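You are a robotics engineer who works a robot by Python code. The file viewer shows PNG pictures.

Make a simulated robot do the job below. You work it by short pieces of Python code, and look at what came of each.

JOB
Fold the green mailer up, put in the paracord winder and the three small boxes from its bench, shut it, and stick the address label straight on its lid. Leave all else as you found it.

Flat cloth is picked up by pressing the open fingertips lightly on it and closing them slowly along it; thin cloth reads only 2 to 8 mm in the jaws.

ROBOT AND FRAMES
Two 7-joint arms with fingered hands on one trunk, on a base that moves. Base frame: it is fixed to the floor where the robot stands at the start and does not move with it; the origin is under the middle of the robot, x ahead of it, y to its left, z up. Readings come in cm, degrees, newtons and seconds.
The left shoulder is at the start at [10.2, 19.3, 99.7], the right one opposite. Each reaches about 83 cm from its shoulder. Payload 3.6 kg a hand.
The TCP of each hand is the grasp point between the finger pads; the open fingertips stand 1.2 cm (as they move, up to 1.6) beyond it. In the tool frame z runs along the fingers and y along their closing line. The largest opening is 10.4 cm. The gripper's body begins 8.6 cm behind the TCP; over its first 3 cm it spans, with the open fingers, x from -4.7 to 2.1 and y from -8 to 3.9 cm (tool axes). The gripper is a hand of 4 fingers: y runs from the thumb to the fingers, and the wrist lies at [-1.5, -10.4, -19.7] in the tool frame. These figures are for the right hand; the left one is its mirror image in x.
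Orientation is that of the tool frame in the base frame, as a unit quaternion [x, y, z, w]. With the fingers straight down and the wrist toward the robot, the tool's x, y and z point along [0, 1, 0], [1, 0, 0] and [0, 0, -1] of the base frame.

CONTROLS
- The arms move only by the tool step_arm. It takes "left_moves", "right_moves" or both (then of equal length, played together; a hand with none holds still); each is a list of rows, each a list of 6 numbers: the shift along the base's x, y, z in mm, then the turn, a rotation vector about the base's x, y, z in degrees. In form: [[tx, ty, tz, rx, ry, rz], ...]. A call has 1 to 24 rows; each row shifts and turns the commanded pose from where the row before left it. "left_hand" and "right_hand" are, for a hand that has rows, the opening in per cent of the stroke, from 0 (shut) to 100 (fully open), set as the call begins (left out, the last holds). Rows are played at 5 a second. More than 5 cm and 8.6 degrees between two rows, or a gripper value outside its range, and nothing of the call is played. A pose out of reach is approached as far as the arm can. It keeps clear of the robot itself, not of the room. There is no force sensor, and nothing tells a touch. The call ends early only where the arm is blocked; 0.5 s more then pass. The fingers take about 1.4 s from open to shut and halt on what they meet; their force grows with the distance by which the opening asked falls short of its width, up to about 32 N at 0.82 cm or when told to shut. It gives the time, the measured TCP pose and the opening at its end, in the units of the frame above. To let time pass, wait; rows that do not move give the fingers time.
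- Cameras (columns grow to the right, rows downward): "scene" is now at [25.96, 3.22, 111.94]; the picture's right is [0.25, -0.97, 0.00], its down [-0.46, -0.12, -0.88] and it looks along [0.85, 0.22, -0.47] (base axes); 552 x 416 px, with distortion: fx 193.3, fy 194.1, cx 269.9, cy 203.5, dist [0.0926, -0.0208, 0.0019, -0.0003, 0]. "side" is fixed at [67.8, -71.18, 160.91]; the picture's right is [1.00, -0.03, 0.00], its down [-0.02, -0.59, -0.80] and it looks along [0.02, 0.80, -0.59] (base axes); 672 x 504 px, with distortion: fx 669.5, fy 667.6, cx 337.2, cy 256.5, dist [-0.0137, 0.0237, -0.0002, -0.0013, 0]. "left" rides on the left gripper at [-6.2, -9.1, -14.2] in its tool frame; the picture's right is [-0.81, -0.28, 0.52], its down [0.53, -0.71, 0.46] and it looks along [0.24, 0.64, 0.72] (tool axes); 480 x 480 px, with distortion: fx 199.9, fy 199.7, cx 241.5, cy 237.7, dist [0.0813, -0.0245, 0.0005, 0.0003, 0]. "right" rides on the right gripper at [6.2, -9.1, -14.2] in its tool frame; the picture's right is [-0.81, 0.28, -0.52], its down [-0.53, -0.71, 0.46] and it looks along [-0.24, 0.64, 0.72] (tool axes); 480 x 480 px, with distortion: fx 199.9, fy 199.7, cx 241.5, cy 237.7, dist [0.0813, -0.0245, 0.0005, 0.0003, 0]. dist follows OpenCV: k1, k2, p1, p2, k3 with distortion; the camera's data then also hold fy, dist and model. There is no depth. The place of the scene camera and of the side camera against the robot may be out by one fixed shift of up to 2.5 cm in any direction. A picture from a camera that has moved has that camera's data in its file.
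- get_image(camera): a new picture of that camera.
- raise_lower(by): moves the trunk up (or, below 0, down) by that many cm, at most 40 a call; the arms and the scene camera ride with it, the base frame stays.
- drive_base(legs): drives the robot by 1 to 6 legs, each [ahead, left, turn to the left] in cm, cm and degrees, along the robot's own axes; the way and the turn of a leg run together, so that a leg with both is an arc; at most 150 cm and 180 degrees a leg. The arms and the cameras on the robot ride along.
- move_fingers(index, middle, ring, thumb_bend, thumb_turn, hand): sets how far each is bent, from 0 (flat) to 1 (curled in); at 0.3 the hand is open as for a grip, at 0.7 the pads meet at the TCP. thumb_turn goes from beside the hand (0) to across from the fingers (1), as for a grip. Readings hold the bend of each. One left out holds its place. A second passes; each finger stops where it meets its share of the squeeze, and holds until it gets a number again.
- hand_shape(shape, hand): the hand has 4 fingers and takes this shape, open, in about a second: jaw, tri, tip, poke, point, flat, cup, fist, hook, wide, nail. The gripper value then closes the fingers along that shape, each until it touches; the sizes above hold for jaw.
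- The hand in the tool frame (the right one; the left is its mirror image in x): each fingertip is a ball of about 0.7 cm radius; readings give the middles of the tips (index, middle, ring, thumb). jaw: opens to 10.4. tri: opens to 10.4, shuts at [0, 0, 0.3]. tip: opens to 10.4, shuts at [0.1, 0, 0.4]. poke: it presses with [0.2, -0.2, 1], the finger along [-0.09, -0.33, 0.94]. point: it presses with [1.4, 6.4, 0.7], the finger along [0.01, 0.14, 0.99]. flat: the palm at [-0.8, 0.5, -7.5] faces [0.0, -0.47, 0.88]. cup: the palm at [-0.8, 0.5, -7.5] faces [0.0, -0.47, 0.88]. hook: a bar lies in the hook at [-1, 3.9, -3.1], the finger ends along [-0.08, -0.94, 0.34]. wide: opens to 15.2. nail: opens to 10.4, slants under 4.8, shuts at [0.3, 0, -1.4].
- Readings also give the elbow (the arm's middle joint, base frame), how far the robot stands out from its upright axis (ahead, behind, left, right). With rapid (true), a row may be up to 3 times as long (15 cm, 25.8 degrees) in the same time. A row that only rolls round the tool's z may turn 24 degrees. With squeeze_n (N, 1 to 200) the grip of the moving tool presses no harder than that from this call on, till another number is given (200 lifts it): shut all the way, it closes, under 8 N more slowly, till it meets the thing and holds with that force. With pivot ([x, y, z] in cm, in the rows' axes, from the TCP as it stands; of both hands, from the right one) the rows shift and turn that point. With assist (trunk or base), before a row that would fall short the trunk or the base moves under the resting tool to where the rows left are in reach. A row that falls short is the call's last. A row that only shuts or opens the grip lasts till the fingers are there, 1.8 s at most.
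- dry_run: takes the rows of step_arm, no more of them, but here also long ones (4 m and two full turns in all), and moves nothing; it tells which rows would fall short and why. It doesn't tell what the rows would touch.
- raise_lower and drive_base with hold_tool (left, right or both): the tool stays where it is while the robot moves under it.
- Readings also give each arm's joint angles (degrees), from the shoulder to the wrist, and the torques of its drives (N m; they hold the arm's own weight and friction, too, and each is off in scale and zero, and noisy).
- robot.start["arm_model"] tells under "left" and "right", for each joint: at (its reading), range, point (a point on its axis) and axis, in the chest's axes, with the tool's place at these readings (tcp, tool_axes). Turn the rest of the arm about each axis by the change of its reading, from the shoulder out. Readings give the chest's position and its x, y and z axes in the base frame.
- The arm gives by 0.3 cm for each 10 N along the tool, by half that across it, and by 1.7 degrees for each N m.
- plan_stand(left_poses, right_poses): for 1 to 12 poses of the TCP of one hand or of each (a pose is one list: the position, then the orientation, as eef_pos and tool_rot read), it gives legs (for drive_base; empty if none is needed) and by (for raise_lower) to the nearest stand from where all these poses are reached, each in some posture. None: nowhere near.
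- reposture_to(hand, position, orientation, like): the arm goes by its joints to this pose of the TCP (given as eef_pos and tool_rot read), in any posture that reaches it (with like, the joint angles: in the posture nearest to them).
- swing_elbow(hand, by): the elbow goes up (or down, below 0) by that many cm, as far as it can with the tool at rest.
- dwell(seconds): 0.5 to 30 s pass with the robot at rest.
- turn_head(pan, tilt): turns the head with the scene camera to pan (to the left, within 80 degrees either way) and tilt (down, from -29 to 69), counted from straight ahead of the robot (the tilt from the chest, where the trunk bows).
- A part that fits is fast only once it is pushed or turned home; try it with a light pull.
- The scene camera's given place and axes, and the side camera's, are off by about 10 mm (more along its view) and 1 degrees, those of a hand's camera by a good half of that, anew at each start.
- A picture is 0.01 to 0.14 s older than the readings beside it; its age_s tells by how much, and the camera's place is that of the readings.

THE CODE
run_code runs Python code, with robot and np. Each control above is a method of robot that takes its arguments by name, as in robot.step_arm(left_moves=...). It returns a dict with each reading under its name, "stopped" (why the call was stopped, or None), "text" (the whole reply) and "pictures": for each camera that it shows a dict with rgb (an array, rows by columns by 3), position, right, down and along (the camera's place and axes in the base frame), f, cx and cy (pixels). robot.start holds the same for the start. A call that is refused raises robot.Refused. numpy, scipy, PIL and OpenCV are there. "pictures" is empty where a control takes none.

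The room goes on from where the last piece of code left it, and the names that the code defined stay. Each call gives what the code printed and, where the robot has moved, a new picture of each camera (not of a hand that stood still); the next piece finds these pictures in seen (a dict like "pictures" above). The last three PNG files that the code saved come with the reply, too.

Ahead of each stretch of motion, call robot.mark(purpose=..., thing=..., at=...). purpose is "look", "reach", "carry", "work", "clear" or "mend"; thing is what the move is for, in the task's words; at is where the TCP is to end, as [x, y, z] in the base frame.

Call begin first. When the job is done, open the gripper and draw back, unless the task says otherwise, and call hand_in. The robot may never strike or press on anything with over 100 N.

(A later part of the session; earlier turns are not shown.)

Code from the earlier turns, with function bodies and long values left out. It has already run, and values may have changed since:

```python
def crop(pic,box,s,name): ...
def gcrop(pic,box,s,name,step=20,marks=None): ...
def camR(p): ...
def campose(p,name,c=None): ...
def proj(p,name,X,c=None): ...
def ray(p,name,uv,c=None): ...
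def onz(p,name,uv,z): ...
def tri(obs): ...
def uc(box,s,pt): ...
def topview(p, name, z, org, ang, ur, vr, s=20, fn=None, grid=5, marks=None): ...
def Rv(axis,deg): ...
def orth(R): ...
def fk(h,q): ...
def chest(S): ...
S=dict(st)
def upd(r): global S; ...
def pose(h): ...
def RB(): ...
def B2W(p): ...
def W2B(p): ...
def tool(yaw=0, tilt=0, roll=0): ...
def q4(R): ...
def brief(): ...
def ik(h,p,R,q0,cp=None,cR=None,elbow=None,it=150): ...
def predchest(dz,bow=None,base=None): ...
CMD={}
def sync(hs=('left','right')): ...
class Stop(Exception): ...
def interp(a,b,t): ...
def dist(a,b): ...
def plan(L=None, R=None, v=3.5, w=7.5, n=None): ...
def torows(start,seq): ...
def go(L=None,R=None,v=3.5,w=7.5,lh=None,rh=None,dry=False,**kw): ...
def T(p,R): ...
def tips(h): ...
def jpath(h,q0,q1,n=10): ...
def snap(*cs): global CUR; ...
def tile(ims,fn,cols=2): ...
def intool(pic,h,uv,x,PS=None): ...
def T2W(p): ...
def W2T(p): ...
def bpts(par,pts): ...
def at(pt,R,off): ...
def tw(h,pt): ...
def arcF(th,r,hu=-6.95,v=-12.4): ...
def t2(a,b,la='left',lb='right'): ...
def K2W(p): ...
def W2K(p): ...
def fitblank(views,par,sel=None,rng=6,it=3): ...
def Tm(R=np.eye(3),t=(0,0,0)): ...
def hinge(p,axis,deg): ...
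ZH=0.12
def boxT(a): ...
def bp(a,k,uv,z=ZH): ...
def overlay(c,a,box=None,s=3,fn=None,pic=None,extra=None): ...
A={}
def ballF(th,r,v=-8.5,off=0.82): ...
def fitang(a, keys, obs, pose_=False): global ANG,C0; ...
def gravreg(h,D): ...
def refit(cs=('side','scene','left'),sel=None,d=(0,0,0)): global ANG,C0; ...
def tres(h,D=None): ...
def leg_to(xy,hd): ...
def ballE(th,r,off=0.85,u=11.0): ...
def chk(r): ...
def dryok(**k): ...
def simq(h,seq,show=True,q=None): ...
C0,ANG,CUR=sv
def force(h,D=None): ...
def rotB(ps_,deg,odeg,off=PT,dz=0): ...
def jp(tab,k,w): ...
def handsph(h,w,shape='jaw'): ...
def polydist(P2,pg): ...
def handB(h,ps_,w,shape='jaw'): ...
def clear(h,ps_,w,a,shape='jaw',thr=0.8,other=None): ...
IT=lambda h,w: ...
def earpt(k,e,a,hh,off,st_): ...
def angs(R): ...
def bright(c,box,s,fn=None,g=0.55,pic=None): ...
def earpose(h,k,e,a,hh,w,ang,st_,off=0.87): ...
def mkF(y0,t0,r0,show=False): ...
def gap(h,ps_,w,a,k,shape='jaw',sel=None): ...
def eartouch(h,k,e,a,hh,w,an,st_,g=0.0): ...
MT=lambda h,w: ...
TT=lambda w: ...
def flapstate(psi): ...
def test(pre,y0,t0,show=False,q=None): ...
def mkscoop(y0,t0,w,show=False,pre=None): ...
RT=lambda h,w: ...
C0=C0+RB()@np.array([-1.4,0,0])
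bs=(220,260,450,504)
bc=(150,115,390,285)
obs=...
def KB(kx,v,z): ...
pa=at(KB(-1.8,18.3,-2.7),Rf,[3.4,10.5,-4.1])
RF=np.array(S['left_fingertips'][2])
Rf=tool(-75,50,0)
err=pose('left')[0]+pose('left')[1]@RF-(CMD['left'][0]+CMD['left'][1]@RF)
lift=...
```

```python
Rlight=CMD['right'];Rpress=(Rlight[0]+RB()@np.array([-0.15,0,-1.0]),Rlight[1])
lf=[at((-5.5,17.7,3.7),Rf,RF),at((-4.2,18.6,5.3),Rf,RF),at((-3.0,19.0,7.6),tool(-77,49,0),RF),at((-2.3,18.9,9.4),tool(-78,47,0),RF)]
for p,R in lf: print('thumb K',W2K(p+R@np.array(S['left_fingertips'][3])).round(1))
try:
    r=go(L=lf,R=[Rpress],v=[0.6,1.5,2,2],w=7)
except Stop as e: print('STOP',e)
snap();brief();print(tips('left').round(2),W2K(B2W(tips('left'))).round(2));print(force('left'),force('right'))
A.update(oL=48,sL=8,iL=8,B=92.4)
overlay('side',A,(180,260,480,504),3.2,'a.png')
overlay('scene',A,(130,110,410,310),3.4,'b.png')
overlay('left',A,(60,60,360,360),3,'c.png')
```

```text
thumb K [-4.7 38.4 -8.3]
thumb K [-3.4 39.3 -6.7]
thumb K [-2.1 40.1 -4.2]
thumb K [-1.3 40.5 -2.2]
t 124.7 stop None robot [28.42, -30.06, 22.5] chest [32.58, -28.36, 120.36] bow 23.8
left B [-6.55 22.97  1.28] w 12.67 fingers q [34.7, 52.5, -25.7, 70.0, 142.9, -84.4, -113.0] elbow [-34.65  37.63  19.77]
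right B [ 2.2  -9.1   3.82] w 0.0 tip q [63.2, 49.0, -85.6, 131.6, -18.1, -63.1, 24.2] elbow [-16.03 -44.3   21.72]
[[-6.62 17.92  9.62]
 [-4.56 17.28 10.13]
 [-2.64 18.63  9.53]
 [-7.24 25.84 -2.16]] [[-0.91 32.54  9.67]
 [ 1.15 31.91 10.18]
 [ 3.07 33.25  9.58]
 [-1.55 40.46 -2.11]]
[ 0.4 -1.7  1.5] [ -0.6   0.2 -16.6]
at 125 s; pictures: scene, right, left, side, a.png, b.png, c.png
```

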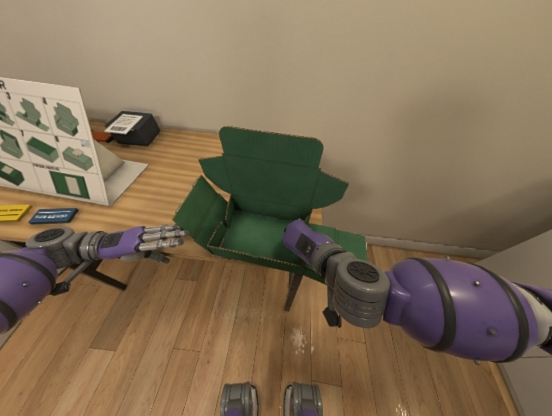

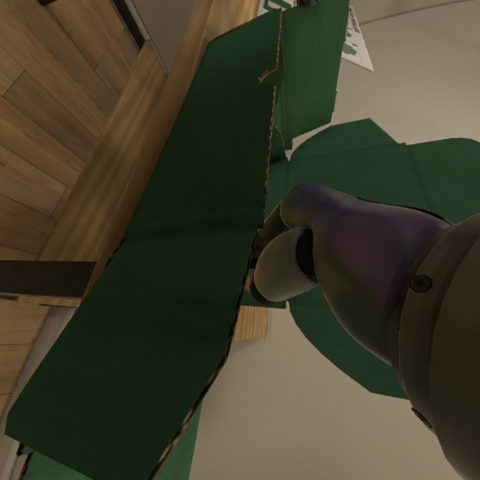

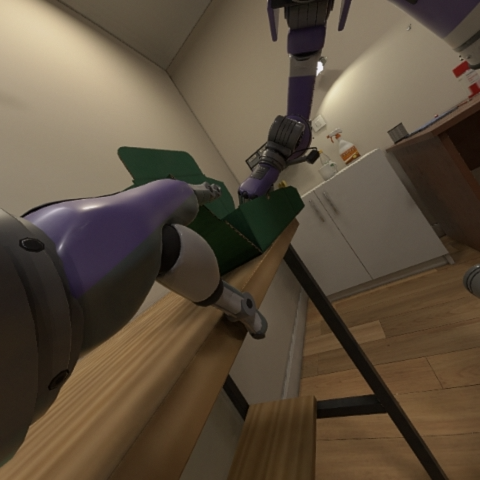

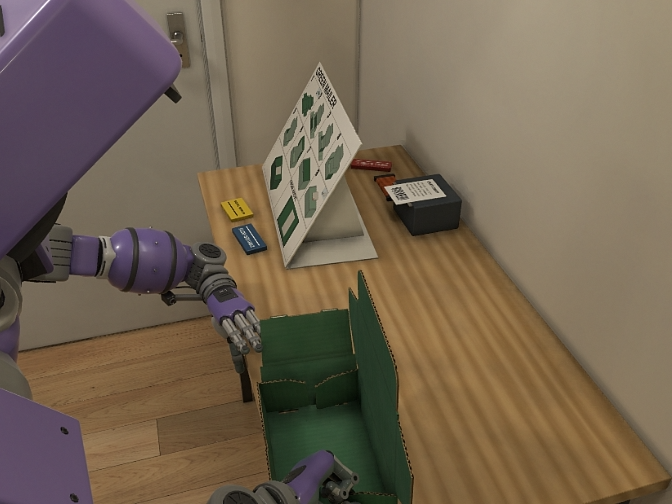

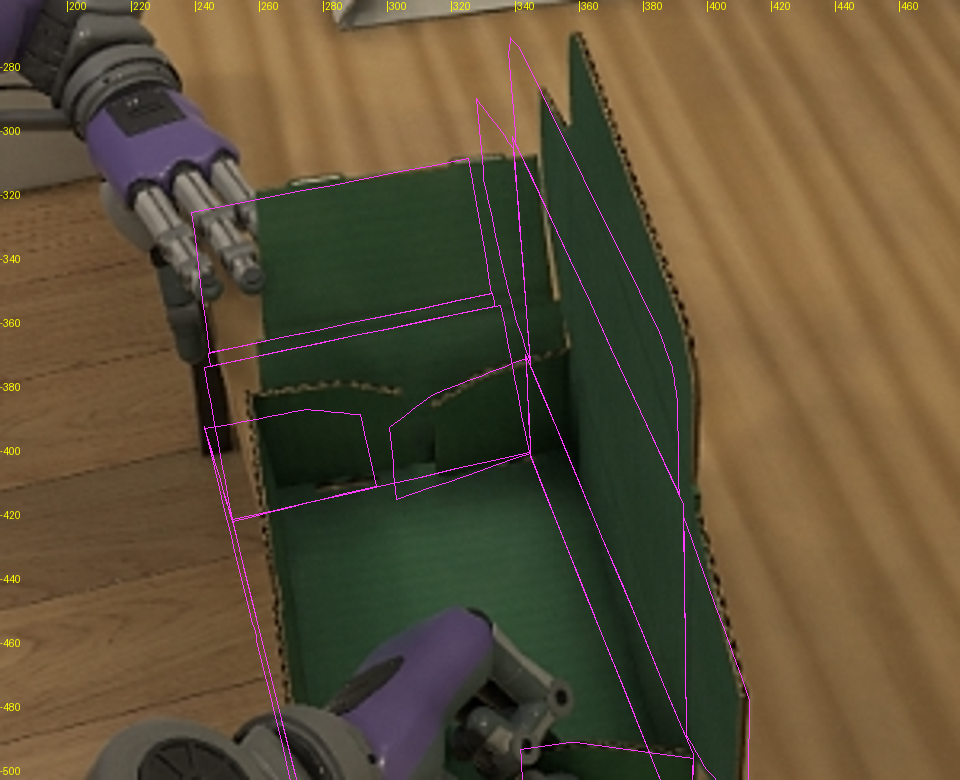

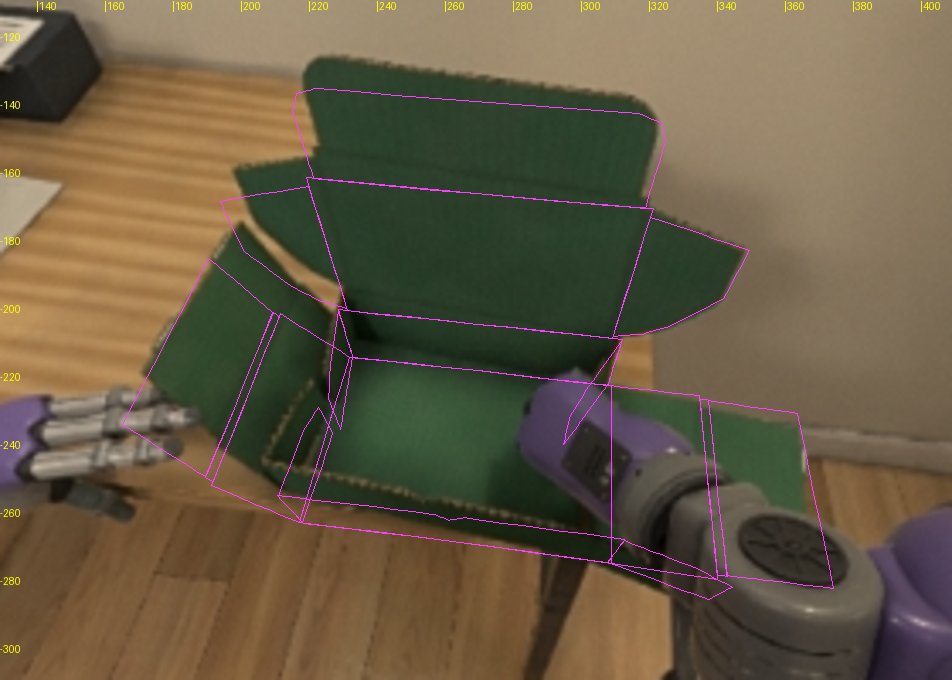

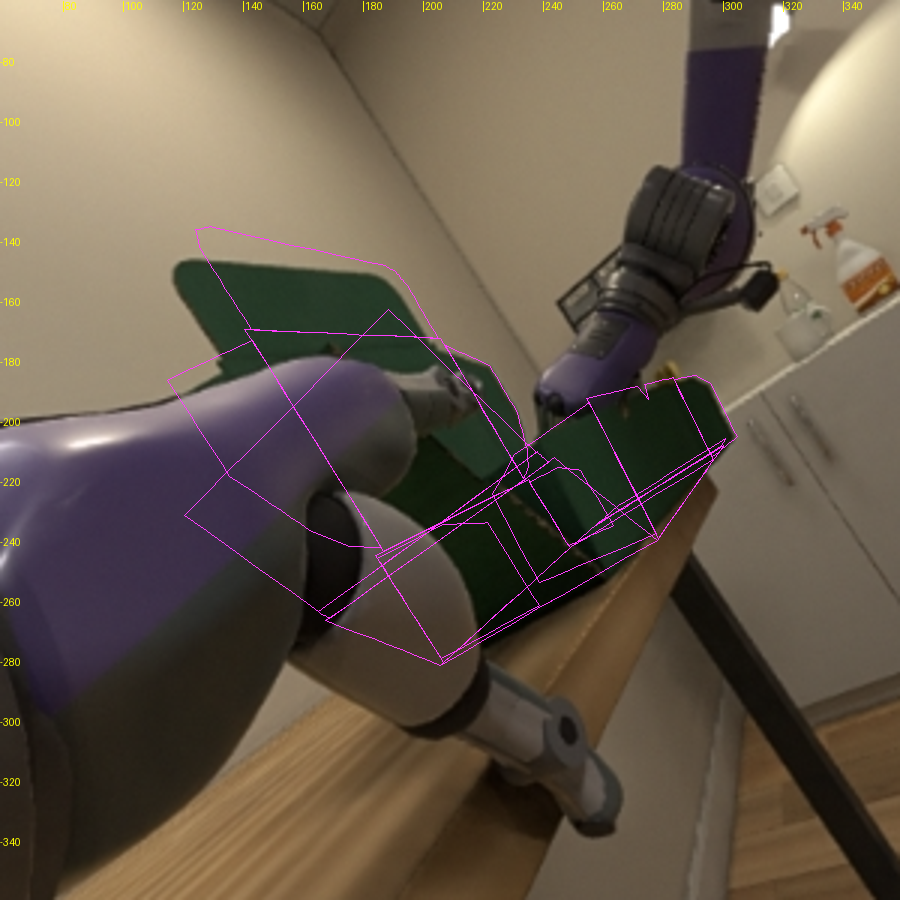

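```python
bs=(220,260,450,504);bc=(150,115,390,295)
bright('side',bs,4,'a.png',0.65);bright('scene',bc,4,'b.png',0.6);bright('right',(170,0,430,250),4,'c.png',0.6)
```

```text
at 125 s; pictures: a.png, b.png, c.png
```

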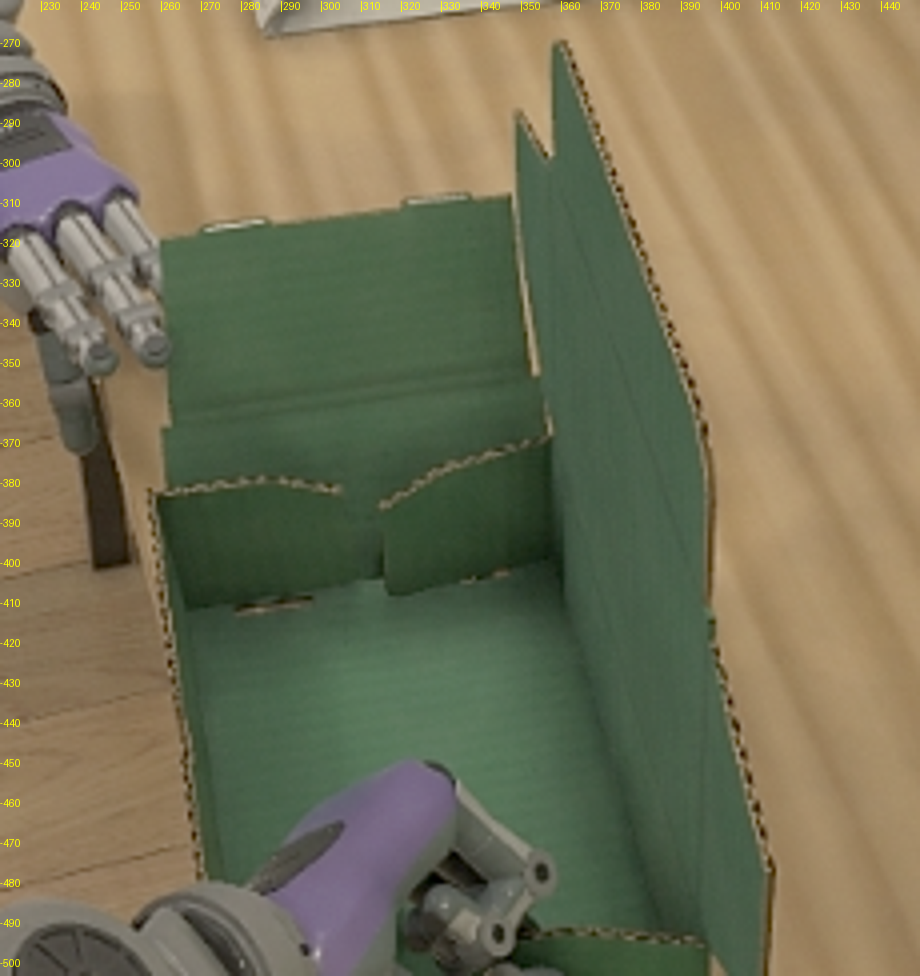

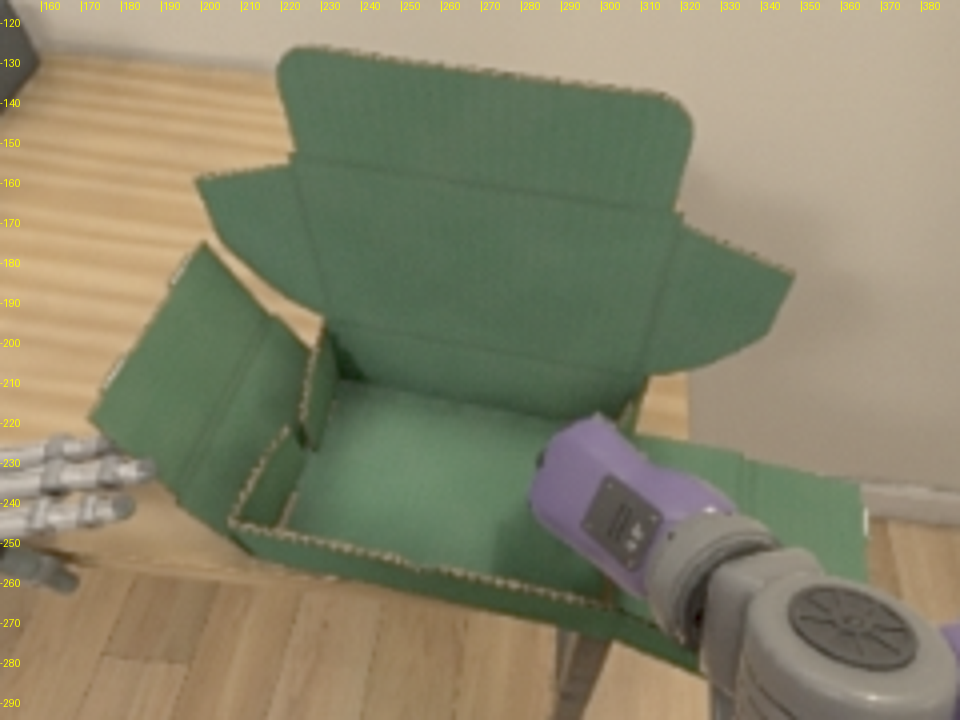

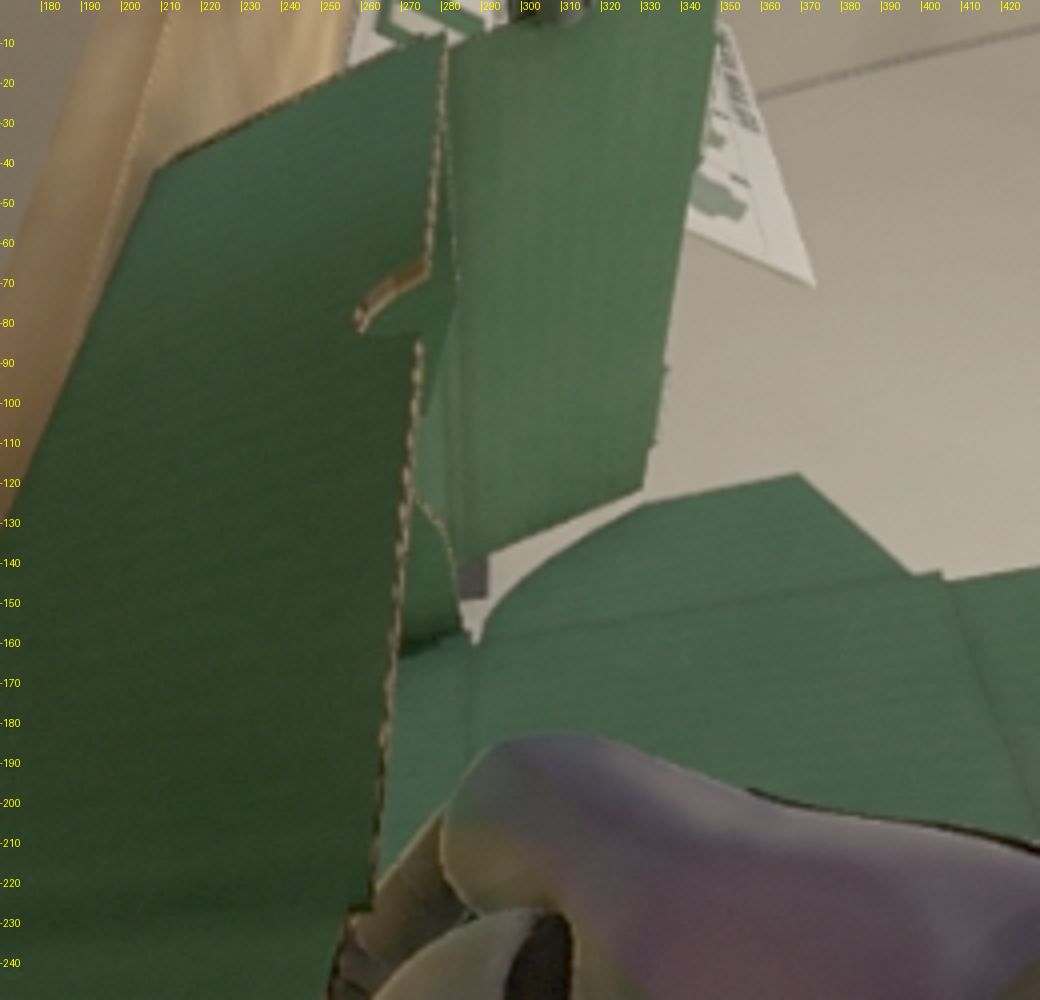

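```python
br=(170,0,430,250)
obs=[('side','iL',(6.8,26.55),uc(bs,4,(511,195))),('side','iL',(-6.8,26.55),uc(bs,4,(160,240))),('side','wL',(26.1,16.8),uc(bs,4,(518,111))),('side','oL',(7.4,18.85),uc(bs,4,(541,377))),('side','oL',(-7.4,18.85),uc(bs,4,(162,429))),
('side','eBL',(7.6,18.2),uc(bs,4,(387,597))),('side','eBL',(12.8,18.2),uc(bs,4,(381,508))),('side','eFL',(-12.8,18.2),uc(bs,4,(343,490))),
('side','base',(-2.6,10.9),uc(bs,4,(312,599))),('side','base',(-5.1,10.9),uc(bs,4,(236,610))),('side','F',(-14.6,11.2),uc(bs,4,(151,494))),('side','B',(14.6,11.2),uc(bs,4,(552,437))),('side','wR',(26.1,-16.8),uc(bs,4,(772,870))),
('scene','iL',(6.8,26.55),uc(bc,4,(205,241))),('scene','iL',(-6.8,26.55),uc(bc,4,(89,419))),('scene','iR',(6.8,-26.55),uc(bc,4,(860,485))),
('scene','wL',(26.1,16.8),uc(bc,4,(195,181))),('scene','wR',(26.1,-16.8),uc(bc,4,(795,274))),('scene','F',(-14.6,11.2),uc(bc,4,(230,524))),('scene','eBL',(7.6,18.2),uc(bc,4,(315,450))),('scene','eFL',(-12.8,18.2),uc(bc,4,(289,427))),('scene','base',(-7.4,11.3),uc(bc,4,(251,555))),
('right','iL',(6.8,26.55),uc(br,4,(643,488))),('right','wL',(26.1,16.8),uc(br,4,(799,473))),('right','base',(-7.4,11.3),uc(br,4,(155,170))),('right','F',(-14.6,11.2),uc(br,4,(446,35)))]
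A['sL']=4;A['iL']=4
fitang(A,['B','lid','eBL','F','eFL','oL','iL'],obs,True);print(C0,ANG,W2K(C0))
print(tips('left').round(1),W2K(B2W(tips('left'))).round(1));print(bp(A,'iL',[(6.8,26.55),(-6.8,26.55)]).round(2),bp(A,'wL',[(21,16.8),(17.3,14.4)]).round(2))
overlay('side',A,(180,260,480,504),3.2,'a.png')
overlay('scene',A,(130,110,410,310),3.4,'b.png')
overlay('right',A,(100,0,480,480),2,'c.png')
```

```text
{'B': np.float64(93.7), 'lid': np.float64(-2.5), 'eBL': np.float64(92.8), 'F': np.float64(84.4), 'eFL': np.float64(91.8), 'oL': np.float64(58.1), 'iL': np.float64(8.8)} [ 67.67 -12.29   9.4 ] res [ 1.1 -0.5  0.5 -0.5  0.6 -0.8  0.3 -1.   1.  -1.   0.4 -0.1 -0.9 -0.3  1.5 -0.5  0.   1.   3.   0.7  1.4 -1.   0.4 -0.8  0.5  0.9  0.7 -0.5  1.3 -0.4  0.1
 -0.4  1.3 -0.7  1.3  0.3  1.6 -1.6  0.5  1.4  0.5 -0.7  4.   0.2  0.3 -2.2  1.6 -1.2  2.2 -3.1  3.  -2.1]
[ 67.67 -12.29  79.95] 9.396322622298557 [ 7.05 15.29  0.05]
[[ -9.6  16.4   9.6]
 [ -7.5  16.   10.1]
 [ -5.7  17.5   9.5]
 [-11.   24.2  -2.2]] [[-0.9 32.5  9.7]
 [ 1.1 31.9 10.2]
 [ 3.1 33.3  9.6]
 [-1.6 40.5 -2.1]]
[[ 6.8 18.  13.6]
 [-6.8 18.  13.6]] [[ 6.8  16.8  13.7 ]
 [ 6.88 14.4  10.  ]]
at 125 s; pictures: a.png, b.png, c.png
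```

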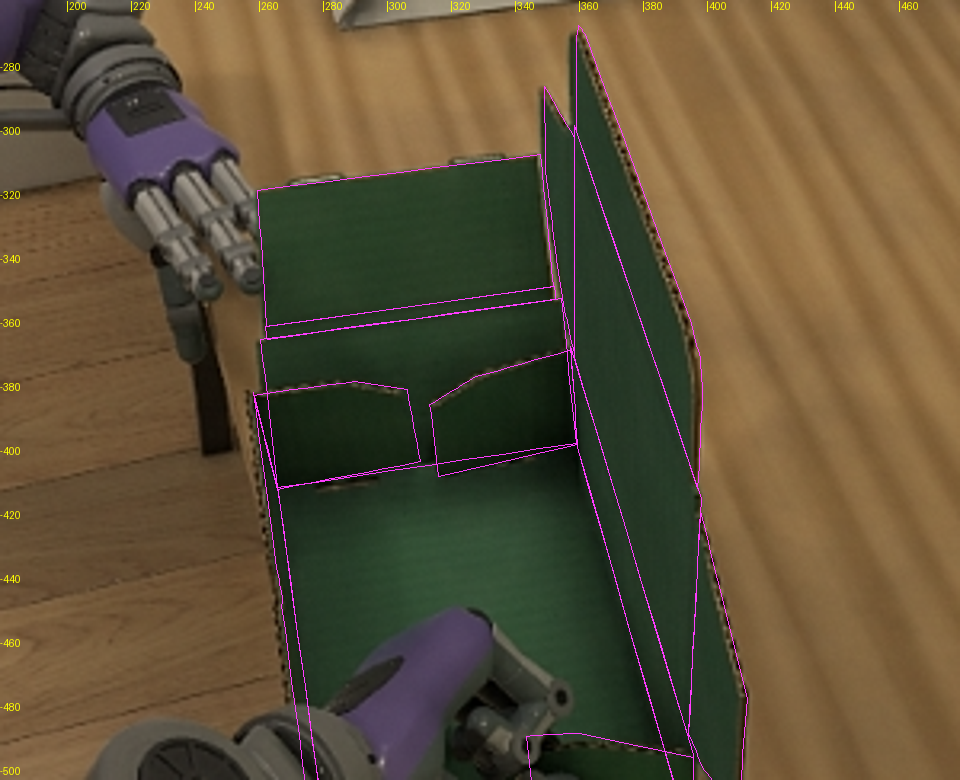

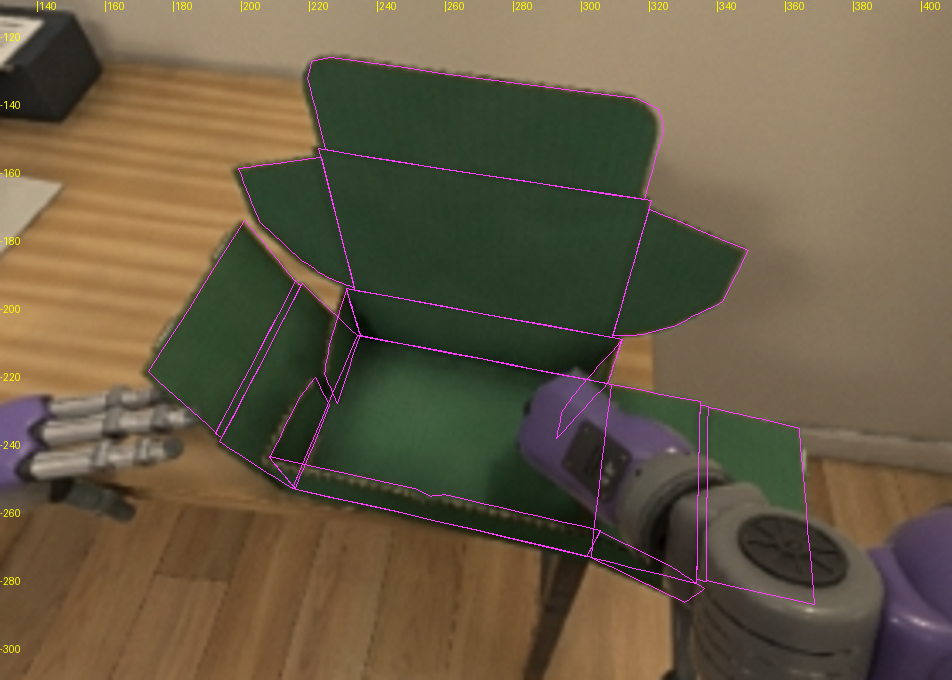

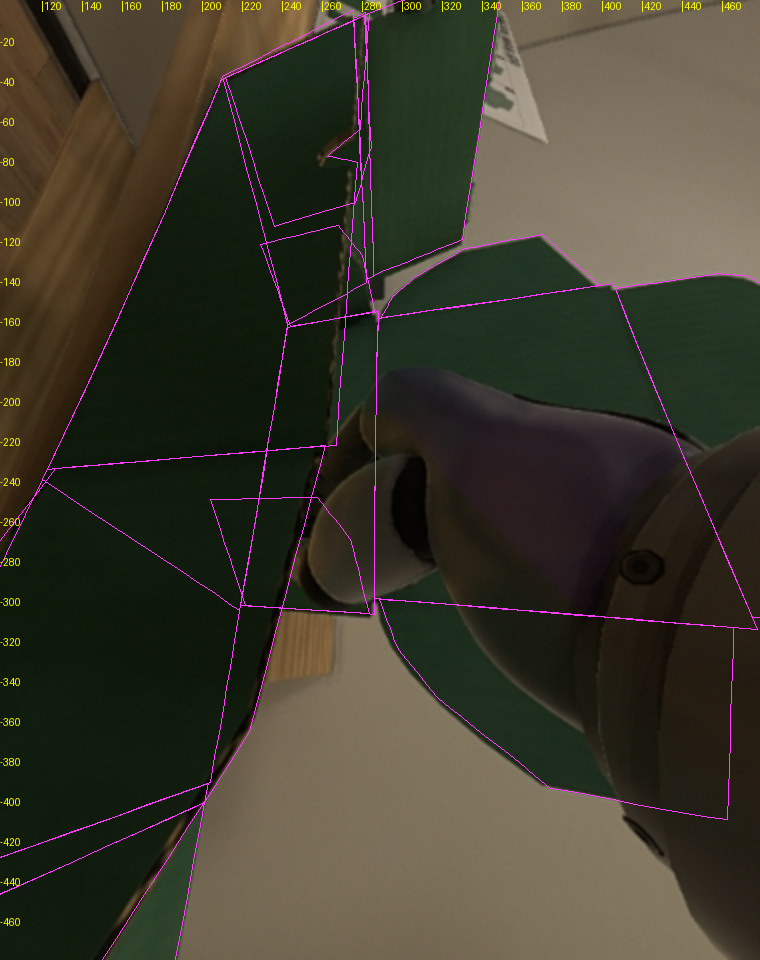

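```python
CARD=[np.array(x,float) for x in ((60.3,34.7,80),(53.3,74.9,80),(68,78.3,106),(75.1,37.5,106))]
def _grid(a,b,c,d,n=45): 
    s,t=np.meshgrid(np.linspace(0,1,n),np.linspace(0,1,n));s=s.reshape(-1,1);t=t.reshape(-1,1)
    return (a*(1-s)+b*s)*(1-t)+(d*(1-s)+c*s)*t
from scipy.spatial import cKDTree
_fb=np.array([79,37.9,80.]);_fb2=_fb+CARD[1]-CARD[0]
CARDPTS=np.r_[_grid(*CARD),_grid(CARD[0],CARD[1],_fb2,_fb),_grid(_fb,_fb2,CARD[2]*0.75+CARD[1]*0.25,CARD[3]*0.75+CARD[0]*0.25)]
CT=cKDTree(CARDPTS)
def armsph(h,ps,w,q,shape='jaw',cp=None,cR=None):
    q,e,El,Wr=ik(h,ps[0],ps[1],q,cp,cR)
    n,c,r=handsph(h,w,shape);c=ps[0]+c@ps[1].T
    ts=np.linspace(0.15,1,8);c=np.r_[c,[Wr*(1-t)+El*t for t in ts]];r=np.r_[r,np.interp(ts,[0,0.3,0.55,1],[5,5,6.8,6])];n=n+['fore']*8
    return q,e,n,c,r
def room(h,seq,w,shape='jaw',q=None,show=True):
    q=np.array(S[h+'_joint angles']) if q is None else q
    for i,ps in enumerate(seq):
        q,e,n,c,r=armsph(h,ps,w,q,shape)
        d=CT.query(c)[0]-r;k=W2K(c);dt=np.linalg.norm(np.c_[np.minimum(k[:,0]+0.35,0),np.minimum(k[:,1],0),np.maximum(c[:,2]-79.95,0)],axis=1)-r
        if show: print(i,q.round(),'err %.1f'%e,'card %s %.1f'%(n[d.argmin()],d.min()),'table %s %.1f'%(n[dt.argmin()],dt.min()))
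    return q
RF=np.array(S['left_fingertips'][2]);print(angs(CMD['left'][1]),W2B(CMD['left'][0]+CMD['left'][1]@RF))
Rc=CMD['left'][1]
push=[at((-5.5,17.2,9.55),Rc,RF),at((-5.6,15.3,10.15),Rc,RF),at((-5.7,13.2,10.6),Rc,RF)]
for p,R in push: print('thumb K',W2K(p+R@np.array(S['left_fingertips'][3])).round(1))
w2=7.5
dip=[at((-7.3,19.5,8.8),tool(-73,49,0),MT('left',w2)),at((-5.0,22.0,9.7),tool(-74,50,0),MT('left',w2)),at((-1.0,21.5,9.9),tool(-76,51,0),MT('left',w2))]
roll=[]
for psi,th,yaw,t in ((75,52,-77,52),(95,63,-79,54),(112,72,-82,55),(130,80,-85,52),(150,87,-88,46)):
    b=dict(A,B=90,oL=th,sL=(psi-th)/2,iL=(psi-th)/2);R=tool(yaw,t,0)
    for off in np.arange(4,0.5,-0.05):
        ps=at(bp(b,'iL',(-0.3,19.5+4.3),ZH-off)[0],R,MT('left',w2))
        if gap('left',ps,w2,b,'iL',sel=('idx','mid','ring'))<=0: break
    roll.append(ps);print(psi,'mid',W2B(ps[0]+R@MT('left',w2)).round(1),'th',W2B(ps[0]+R@TT(w2)).round(1),clear('left',ps,w2,b,'jaw',0.8))
_=room('left',push+dip+roll,w2)
```

```text
[-72.4  47.    0. ] [-5.62 17.58  9.62]
thumb K [-1.4 40.1 -2.1]
thumb K [-1.7 38.2 -1.5]
thumb K [-2.  36.1 -1.1]
75 mid [-0.3 18.6 10.3] th [-2.6 23.8  3.3] idxtip/iL:-0.0 midtip/iL:0.4 idx/iL:0.4
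95 mid [-0.3 15.7 11.7] th [-2.4 20.8  4.5] idxtip/iL:-0.0 midtip/iL:0.3
112 mid [-0.3 13.1 12.1] th [-2.1 18.2  4.9] idxtip/iL:-0.0 midtip/iL:0.2 ringtip/iL:0.8
130 mid [-0.3 10.6 11.9] th [-1.9 16.1  4.9] idxtip/iL:-0.0 midtip/iL:0.1 ringtip/iL:0.6
150 mid [-0.3  8.3 10.9] th [-1.6 14.6  4.5] idxtip/iL:-0.0 midtip/iL:0.0 ringtip/iL:0.4
0 [  35.   52.  -26.   70.  143.  -84. -113.] err 0.0 card wrist 12.5 table thtip 0.2
1 [  32.   53.  -25.   76.  143.  -80. -112.] err 0.0 card wrist 13.5 table thtip 0.5
2 [  30.   53.  -25.   81.  143.  -76. -110.] err 0.0 card wrist 14.7 table thtip 0.8
3 [  36.   55.  -24.   73.  146.  -86. -109.] err 0.0 card wrist 13.3 table thtip 1.4
4 [  46.   52.  -26.   62.  144.  -94. -108.] err 0.0 card wrist 10.8 table thtip 2.2
5 [  58.   44.  -30.   48.  139.  -99. -108.] err 0.0 card wrist 6.5 table thtip 2.3
6 [  56.   43.  -30.   54.  140.  -95. -105.] err 0.0 card wrist 6.4 table thtip 2.6
7 [  54.   43.  -30.   61.  141.  -93. -103.] err 0.0 card wrist 7.3 table thtip 3.8
8 [  55.   41.  -31.   63.  141.  -92. -102.] err 0.0 card wrist 8.1 table thtip 4.1
9 [  56.   40.  -34.   67.  138.  -90. -100.] err 0.0 card wrist 9.6 table thtip 4.2
10 [ 58.  40. -37.  71. 133. -87. -97.] err 0.0 card wrist 11.6 table thtip 3.8
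at 125 s; pictures: none, as the robot has not moved
```

```python
robot.mark(purpose="work",thing="left side wall of the mailer",at=[float(x) for x in push[-1][0]])
Rl2=(Rlight[0]+RB()@np.array([0.1,0,0.05]),Rlight[1])
try:
    r=go(L=push,R=[Rl2],v=[0.6,2.2,2.2],w=7)
except Stop as e: print('STOP',e)
snap();brief();print(tips('left').round(2),W2K(B2W(tips('left'))).round(2));print(force('left'),force('right'))
A.update(oL=78,sL=11,iL=11,B=89.5,lid=0)
overlay('side',A,(180,260,480,504),3.2,'a.png')
overlay('scene',A,(130,110,410,310),3.4,'b.png')
overlay('right',A,(100,0,480,480),2,'c.png')
```

```text
t 126.2 stop None robot [28.41, -30.06, 22.5] chest [32.62, -28.39, 120.26] bow 23.9
left B [-10.04  17.04   2.26] w 12.68 fingers q [29.7, 52.9, -24.3, 81.7, 142.3, -75.9, -110.0] elbow [-41.46  33.55  19.72]
right B [ 2.02 -9.66  4.13] w 0.0 tip q [64.0, 49.3, -85.1, 132.3, -15.8, -63.6, 23.3] elbow [-12.57 -46.72  21.88]
[[ -9.62  12.02  10.61]
 [ -7.12  11.92  11.06]
 [ -5.86  13.18  11.34]
 [-11.    19.83  -1.19]] [[-1.37 28.18 10.66]
 [ 1.1  27.84 11.11]
 [ 2.48 28.97 11.39]
 [-2.   36.08 -1.14]]
[ 1.8 -3.3  1.4] [-0.9  0.  -3.1]
at 126 s; pictures: scene, right, left, side, a.png, b.png, c.png
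```

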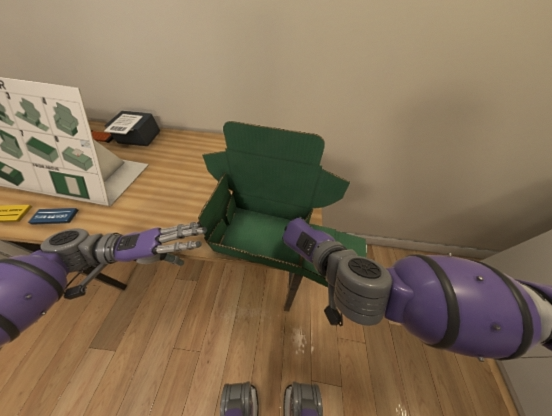

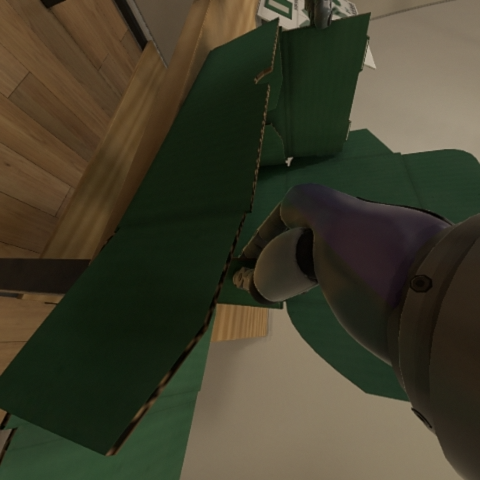

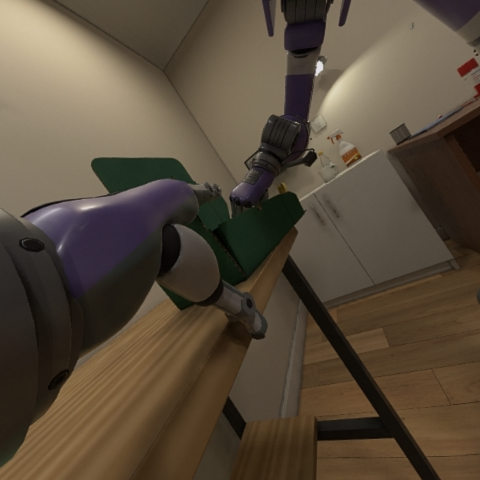

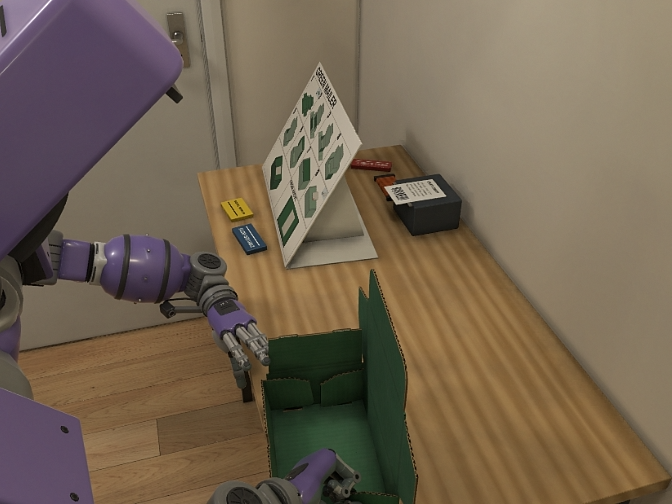

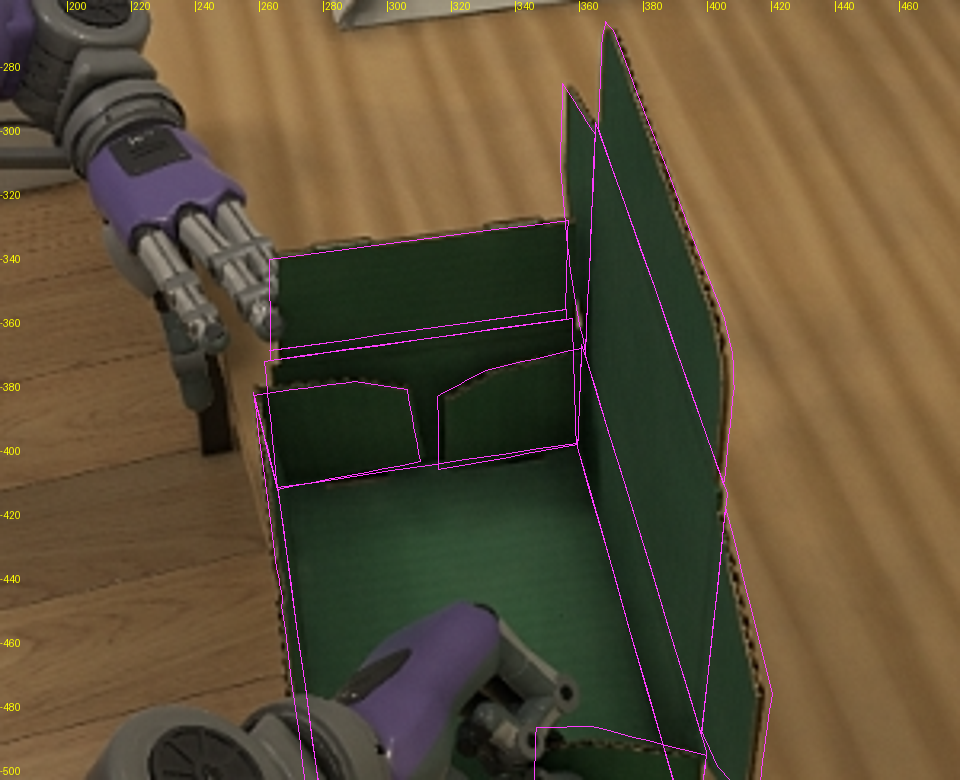

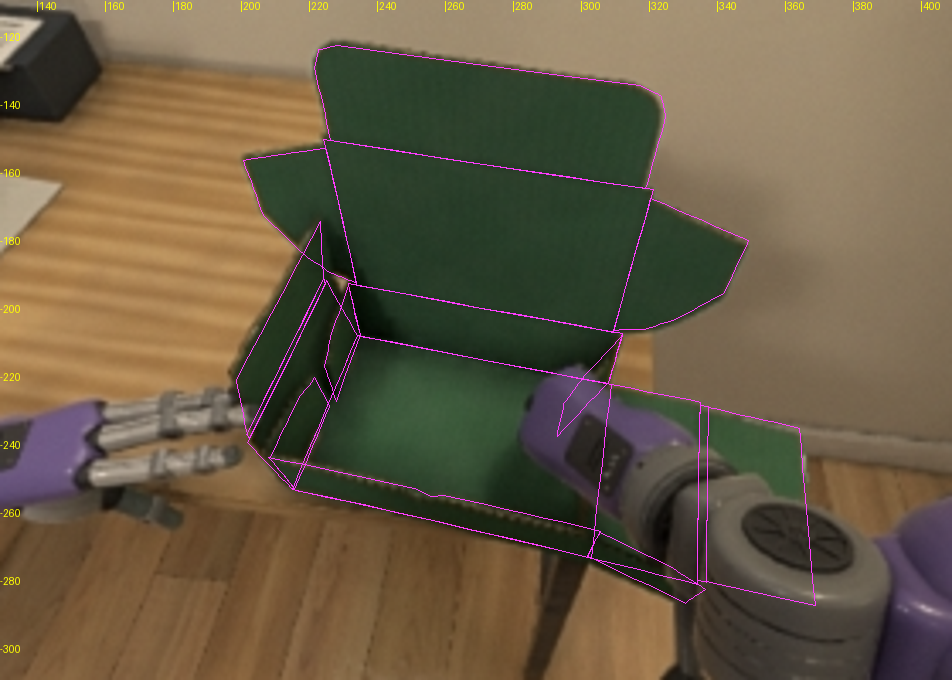

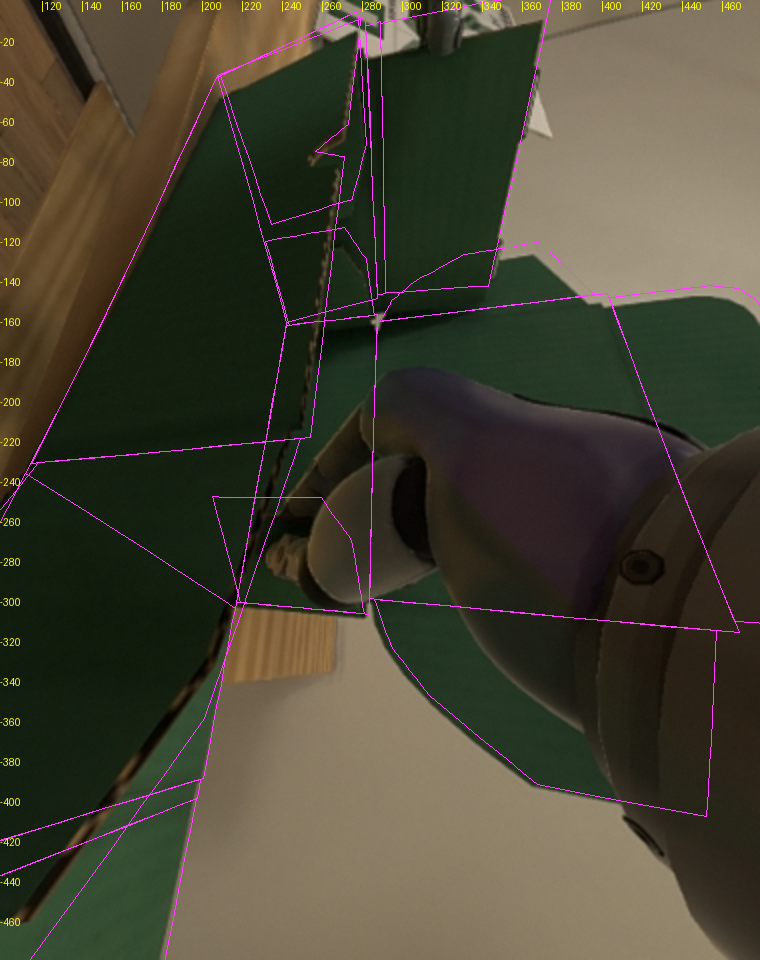

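```python
dip=[at((-7.8,17.5,7.6),tool(-72.5,48,0),MT('left',w2)),at((-7.8,20.8,8.6),tool(-73,49,0),MT('left',w2)),at((-6.8,23.0,9.2),tool(-73,50,0),MT('left',w2))]
for p,R in dip: print('thumb K',W2K(p+R@TT(w2)).round(1))
_=room('left',dip,w2)
robot.mark(purpose="reach",thing="left inner wall of the mailer",at=[float(x) for x in dip[-1][0]])
try:
    r=go(L=dip,v=3,w=7,lh=49)
except Stop as e: print('STOP',e)
snap();brief();print(tips('left').round(2),W2K(B2W(tips('left'))).round(2));print(force('left'),force('right'))
A.update(oL=45,sL=8,iL=8)
overlay('side',A,(180,260,480,504),3.2,'a.png')
overlay('scene',A,(130,110,410,310),3.4,'b.png')
overlay('right',A,(100,0,480,480),2,'c.png')
```

```text
thumb K [-1.4 39.2  1.1]
thumb K [-1.  42.4  2. ]
thumb K [ 0.2 44.4  2.5]
0 [  32.   55.  -23.   78.  145.  -81. -109.] err 0.0 card wrist 14.1 table thtip 0.7
1 [  36.   55.  -23.   71.  146.  -88. -109.] err 0.0 card wrist 13.3 table thtip 1.3
2 [  41.   54.  -24.   63.  145.  -94. -109.] err 0.0 card wrist 12.4 table thtip 1.7
t 127.8 stop None robot [28.42, -30.06, 22.5] chest [32.61, -28.46, 120.17] bow 23.9
left B [-8.81 25.71  5.94] w 7.57 wide q [40.8, 52.8, -21.8, 63.0, 143.8, -94.7, -108.3] elbow [-37.44  34.37  21.05]
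right B [ 2.   -9.67  4.12] w 0.0 tip q [64.1, 49.3, -85.1, 132.4, -15.7, -63.8, 23.2] elbow [-12.71 -46.77  21.9 ]
[[-8.48 22.57  9.07]
 [-6.9  23.05  9.12]
 [-5.09 22.63 11.16]
 [-9.68 28.41  2.11]] [[ 0.78 38.57  9.12]
 [ 2.39 38.9   9.17]
 [ 4.15 38.31 11.21]
 [ 0.14 44.5   2.16]]
[ 0.8 -2.6  1. ] [-0.7  0.5 -2.6]
at 128 s; pictures: scene, left, side, a.png, b.png, c.png
```

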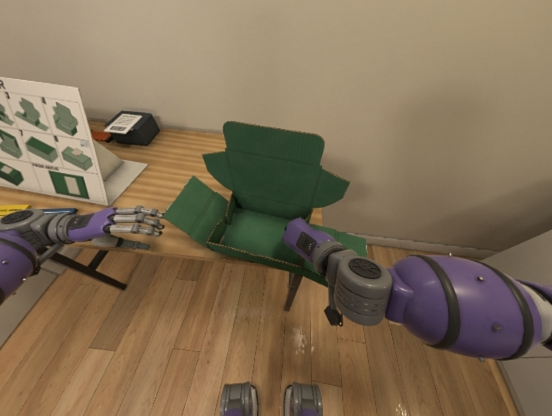

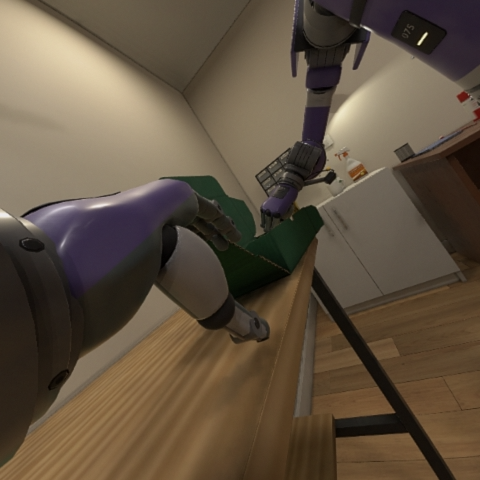

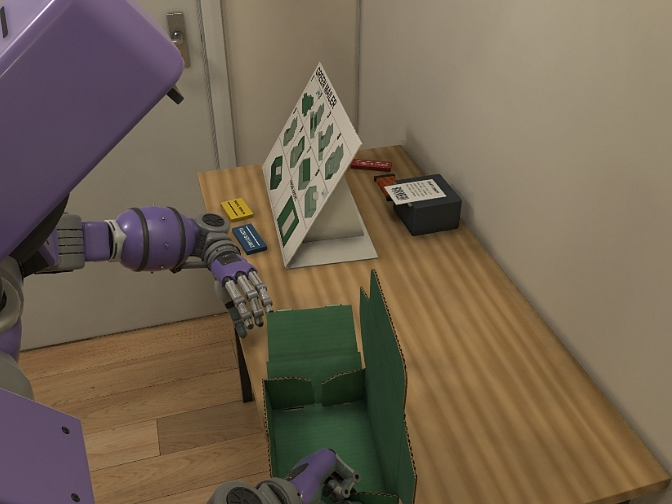

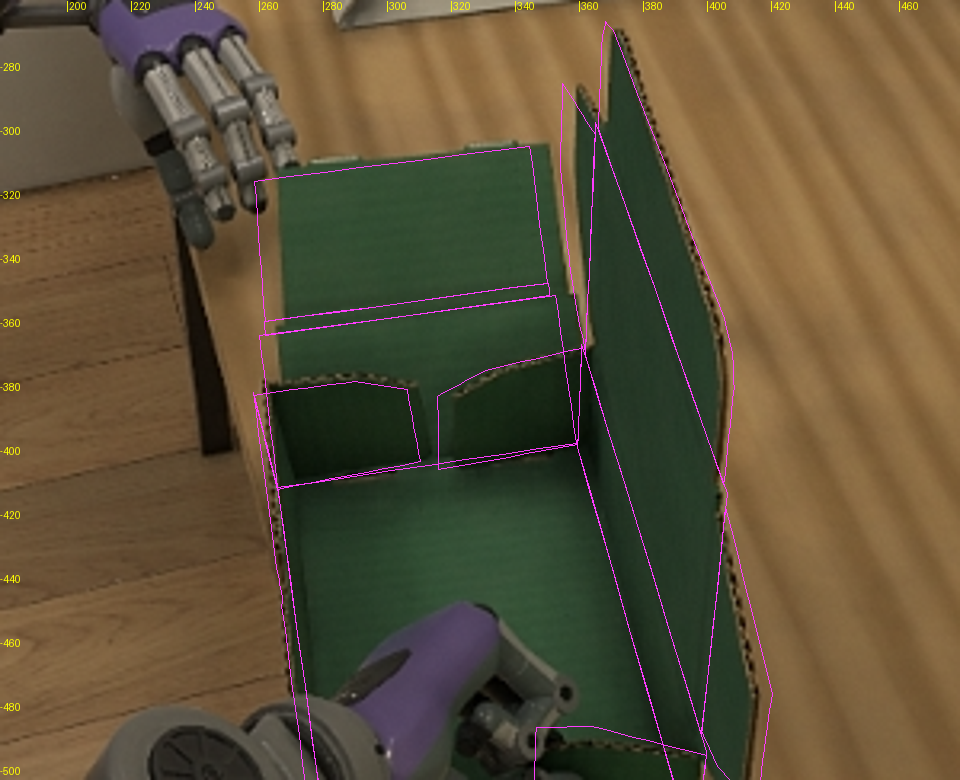

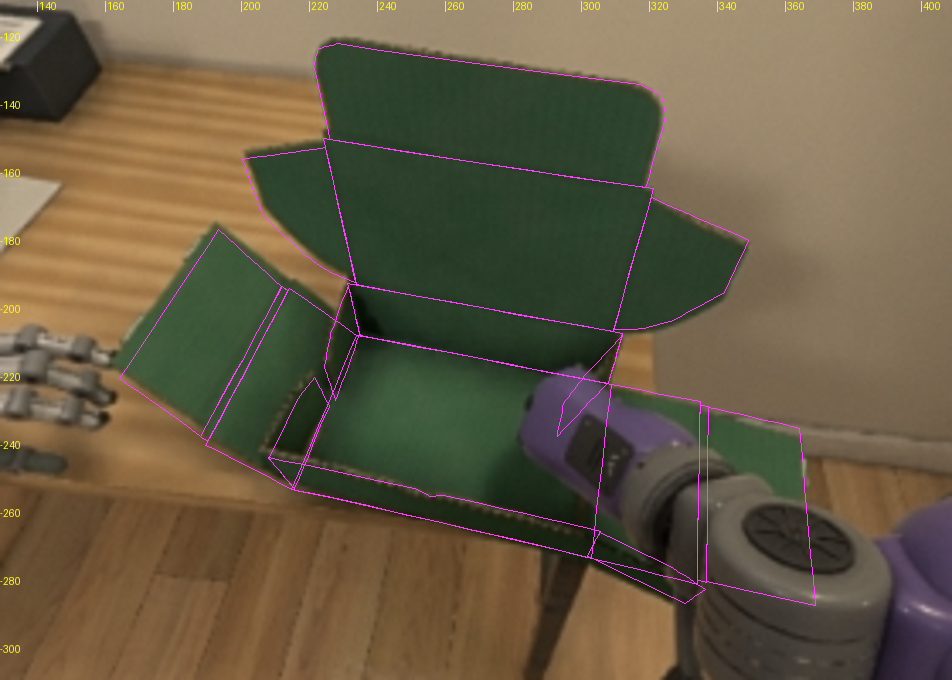

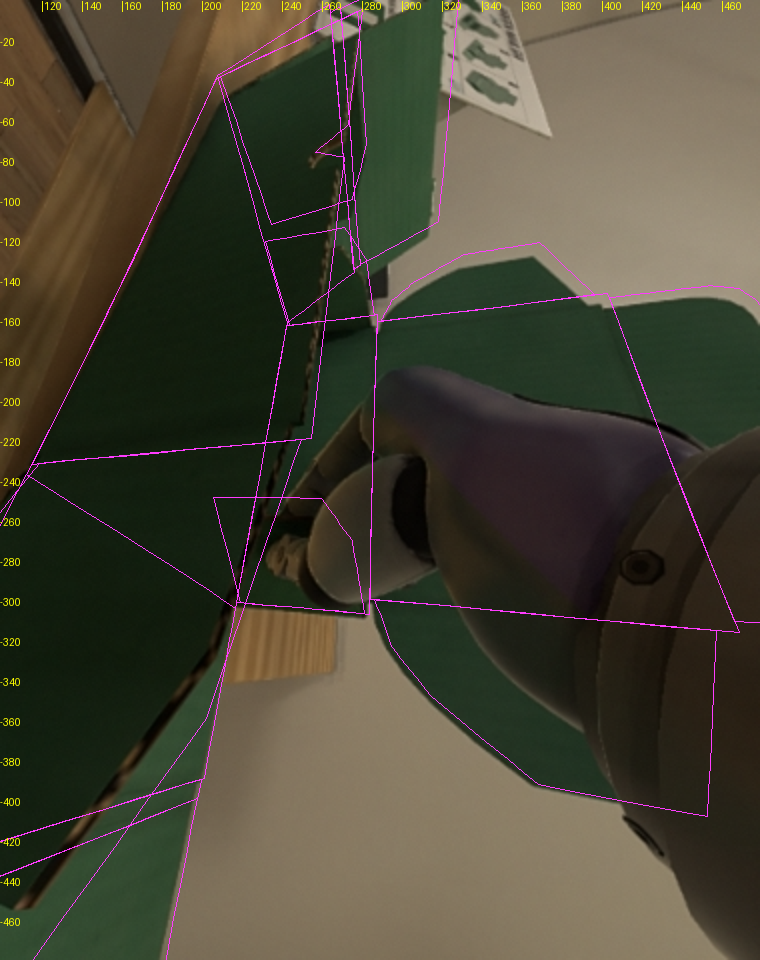

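```python
bs=(220,260,450,504);bc=(140,115,380,295)
bright('side',bs,4,'a.png',0.65);bright('scene',bc,4,'b.png',0.6);print(S['left_fingertips'],S['left_bend'],S['left_shape'])
```

```text
[[-0.58, 4.39, 0.37], [1.07, 4.43, 0.33], [2.68, 6.58, -0.27], [-0.05, -4.76, 0.29]] [0.42, 0.42, 0.26, 0.4, 0.98] wide
at 128 s; pictures: a.png, b.png
```

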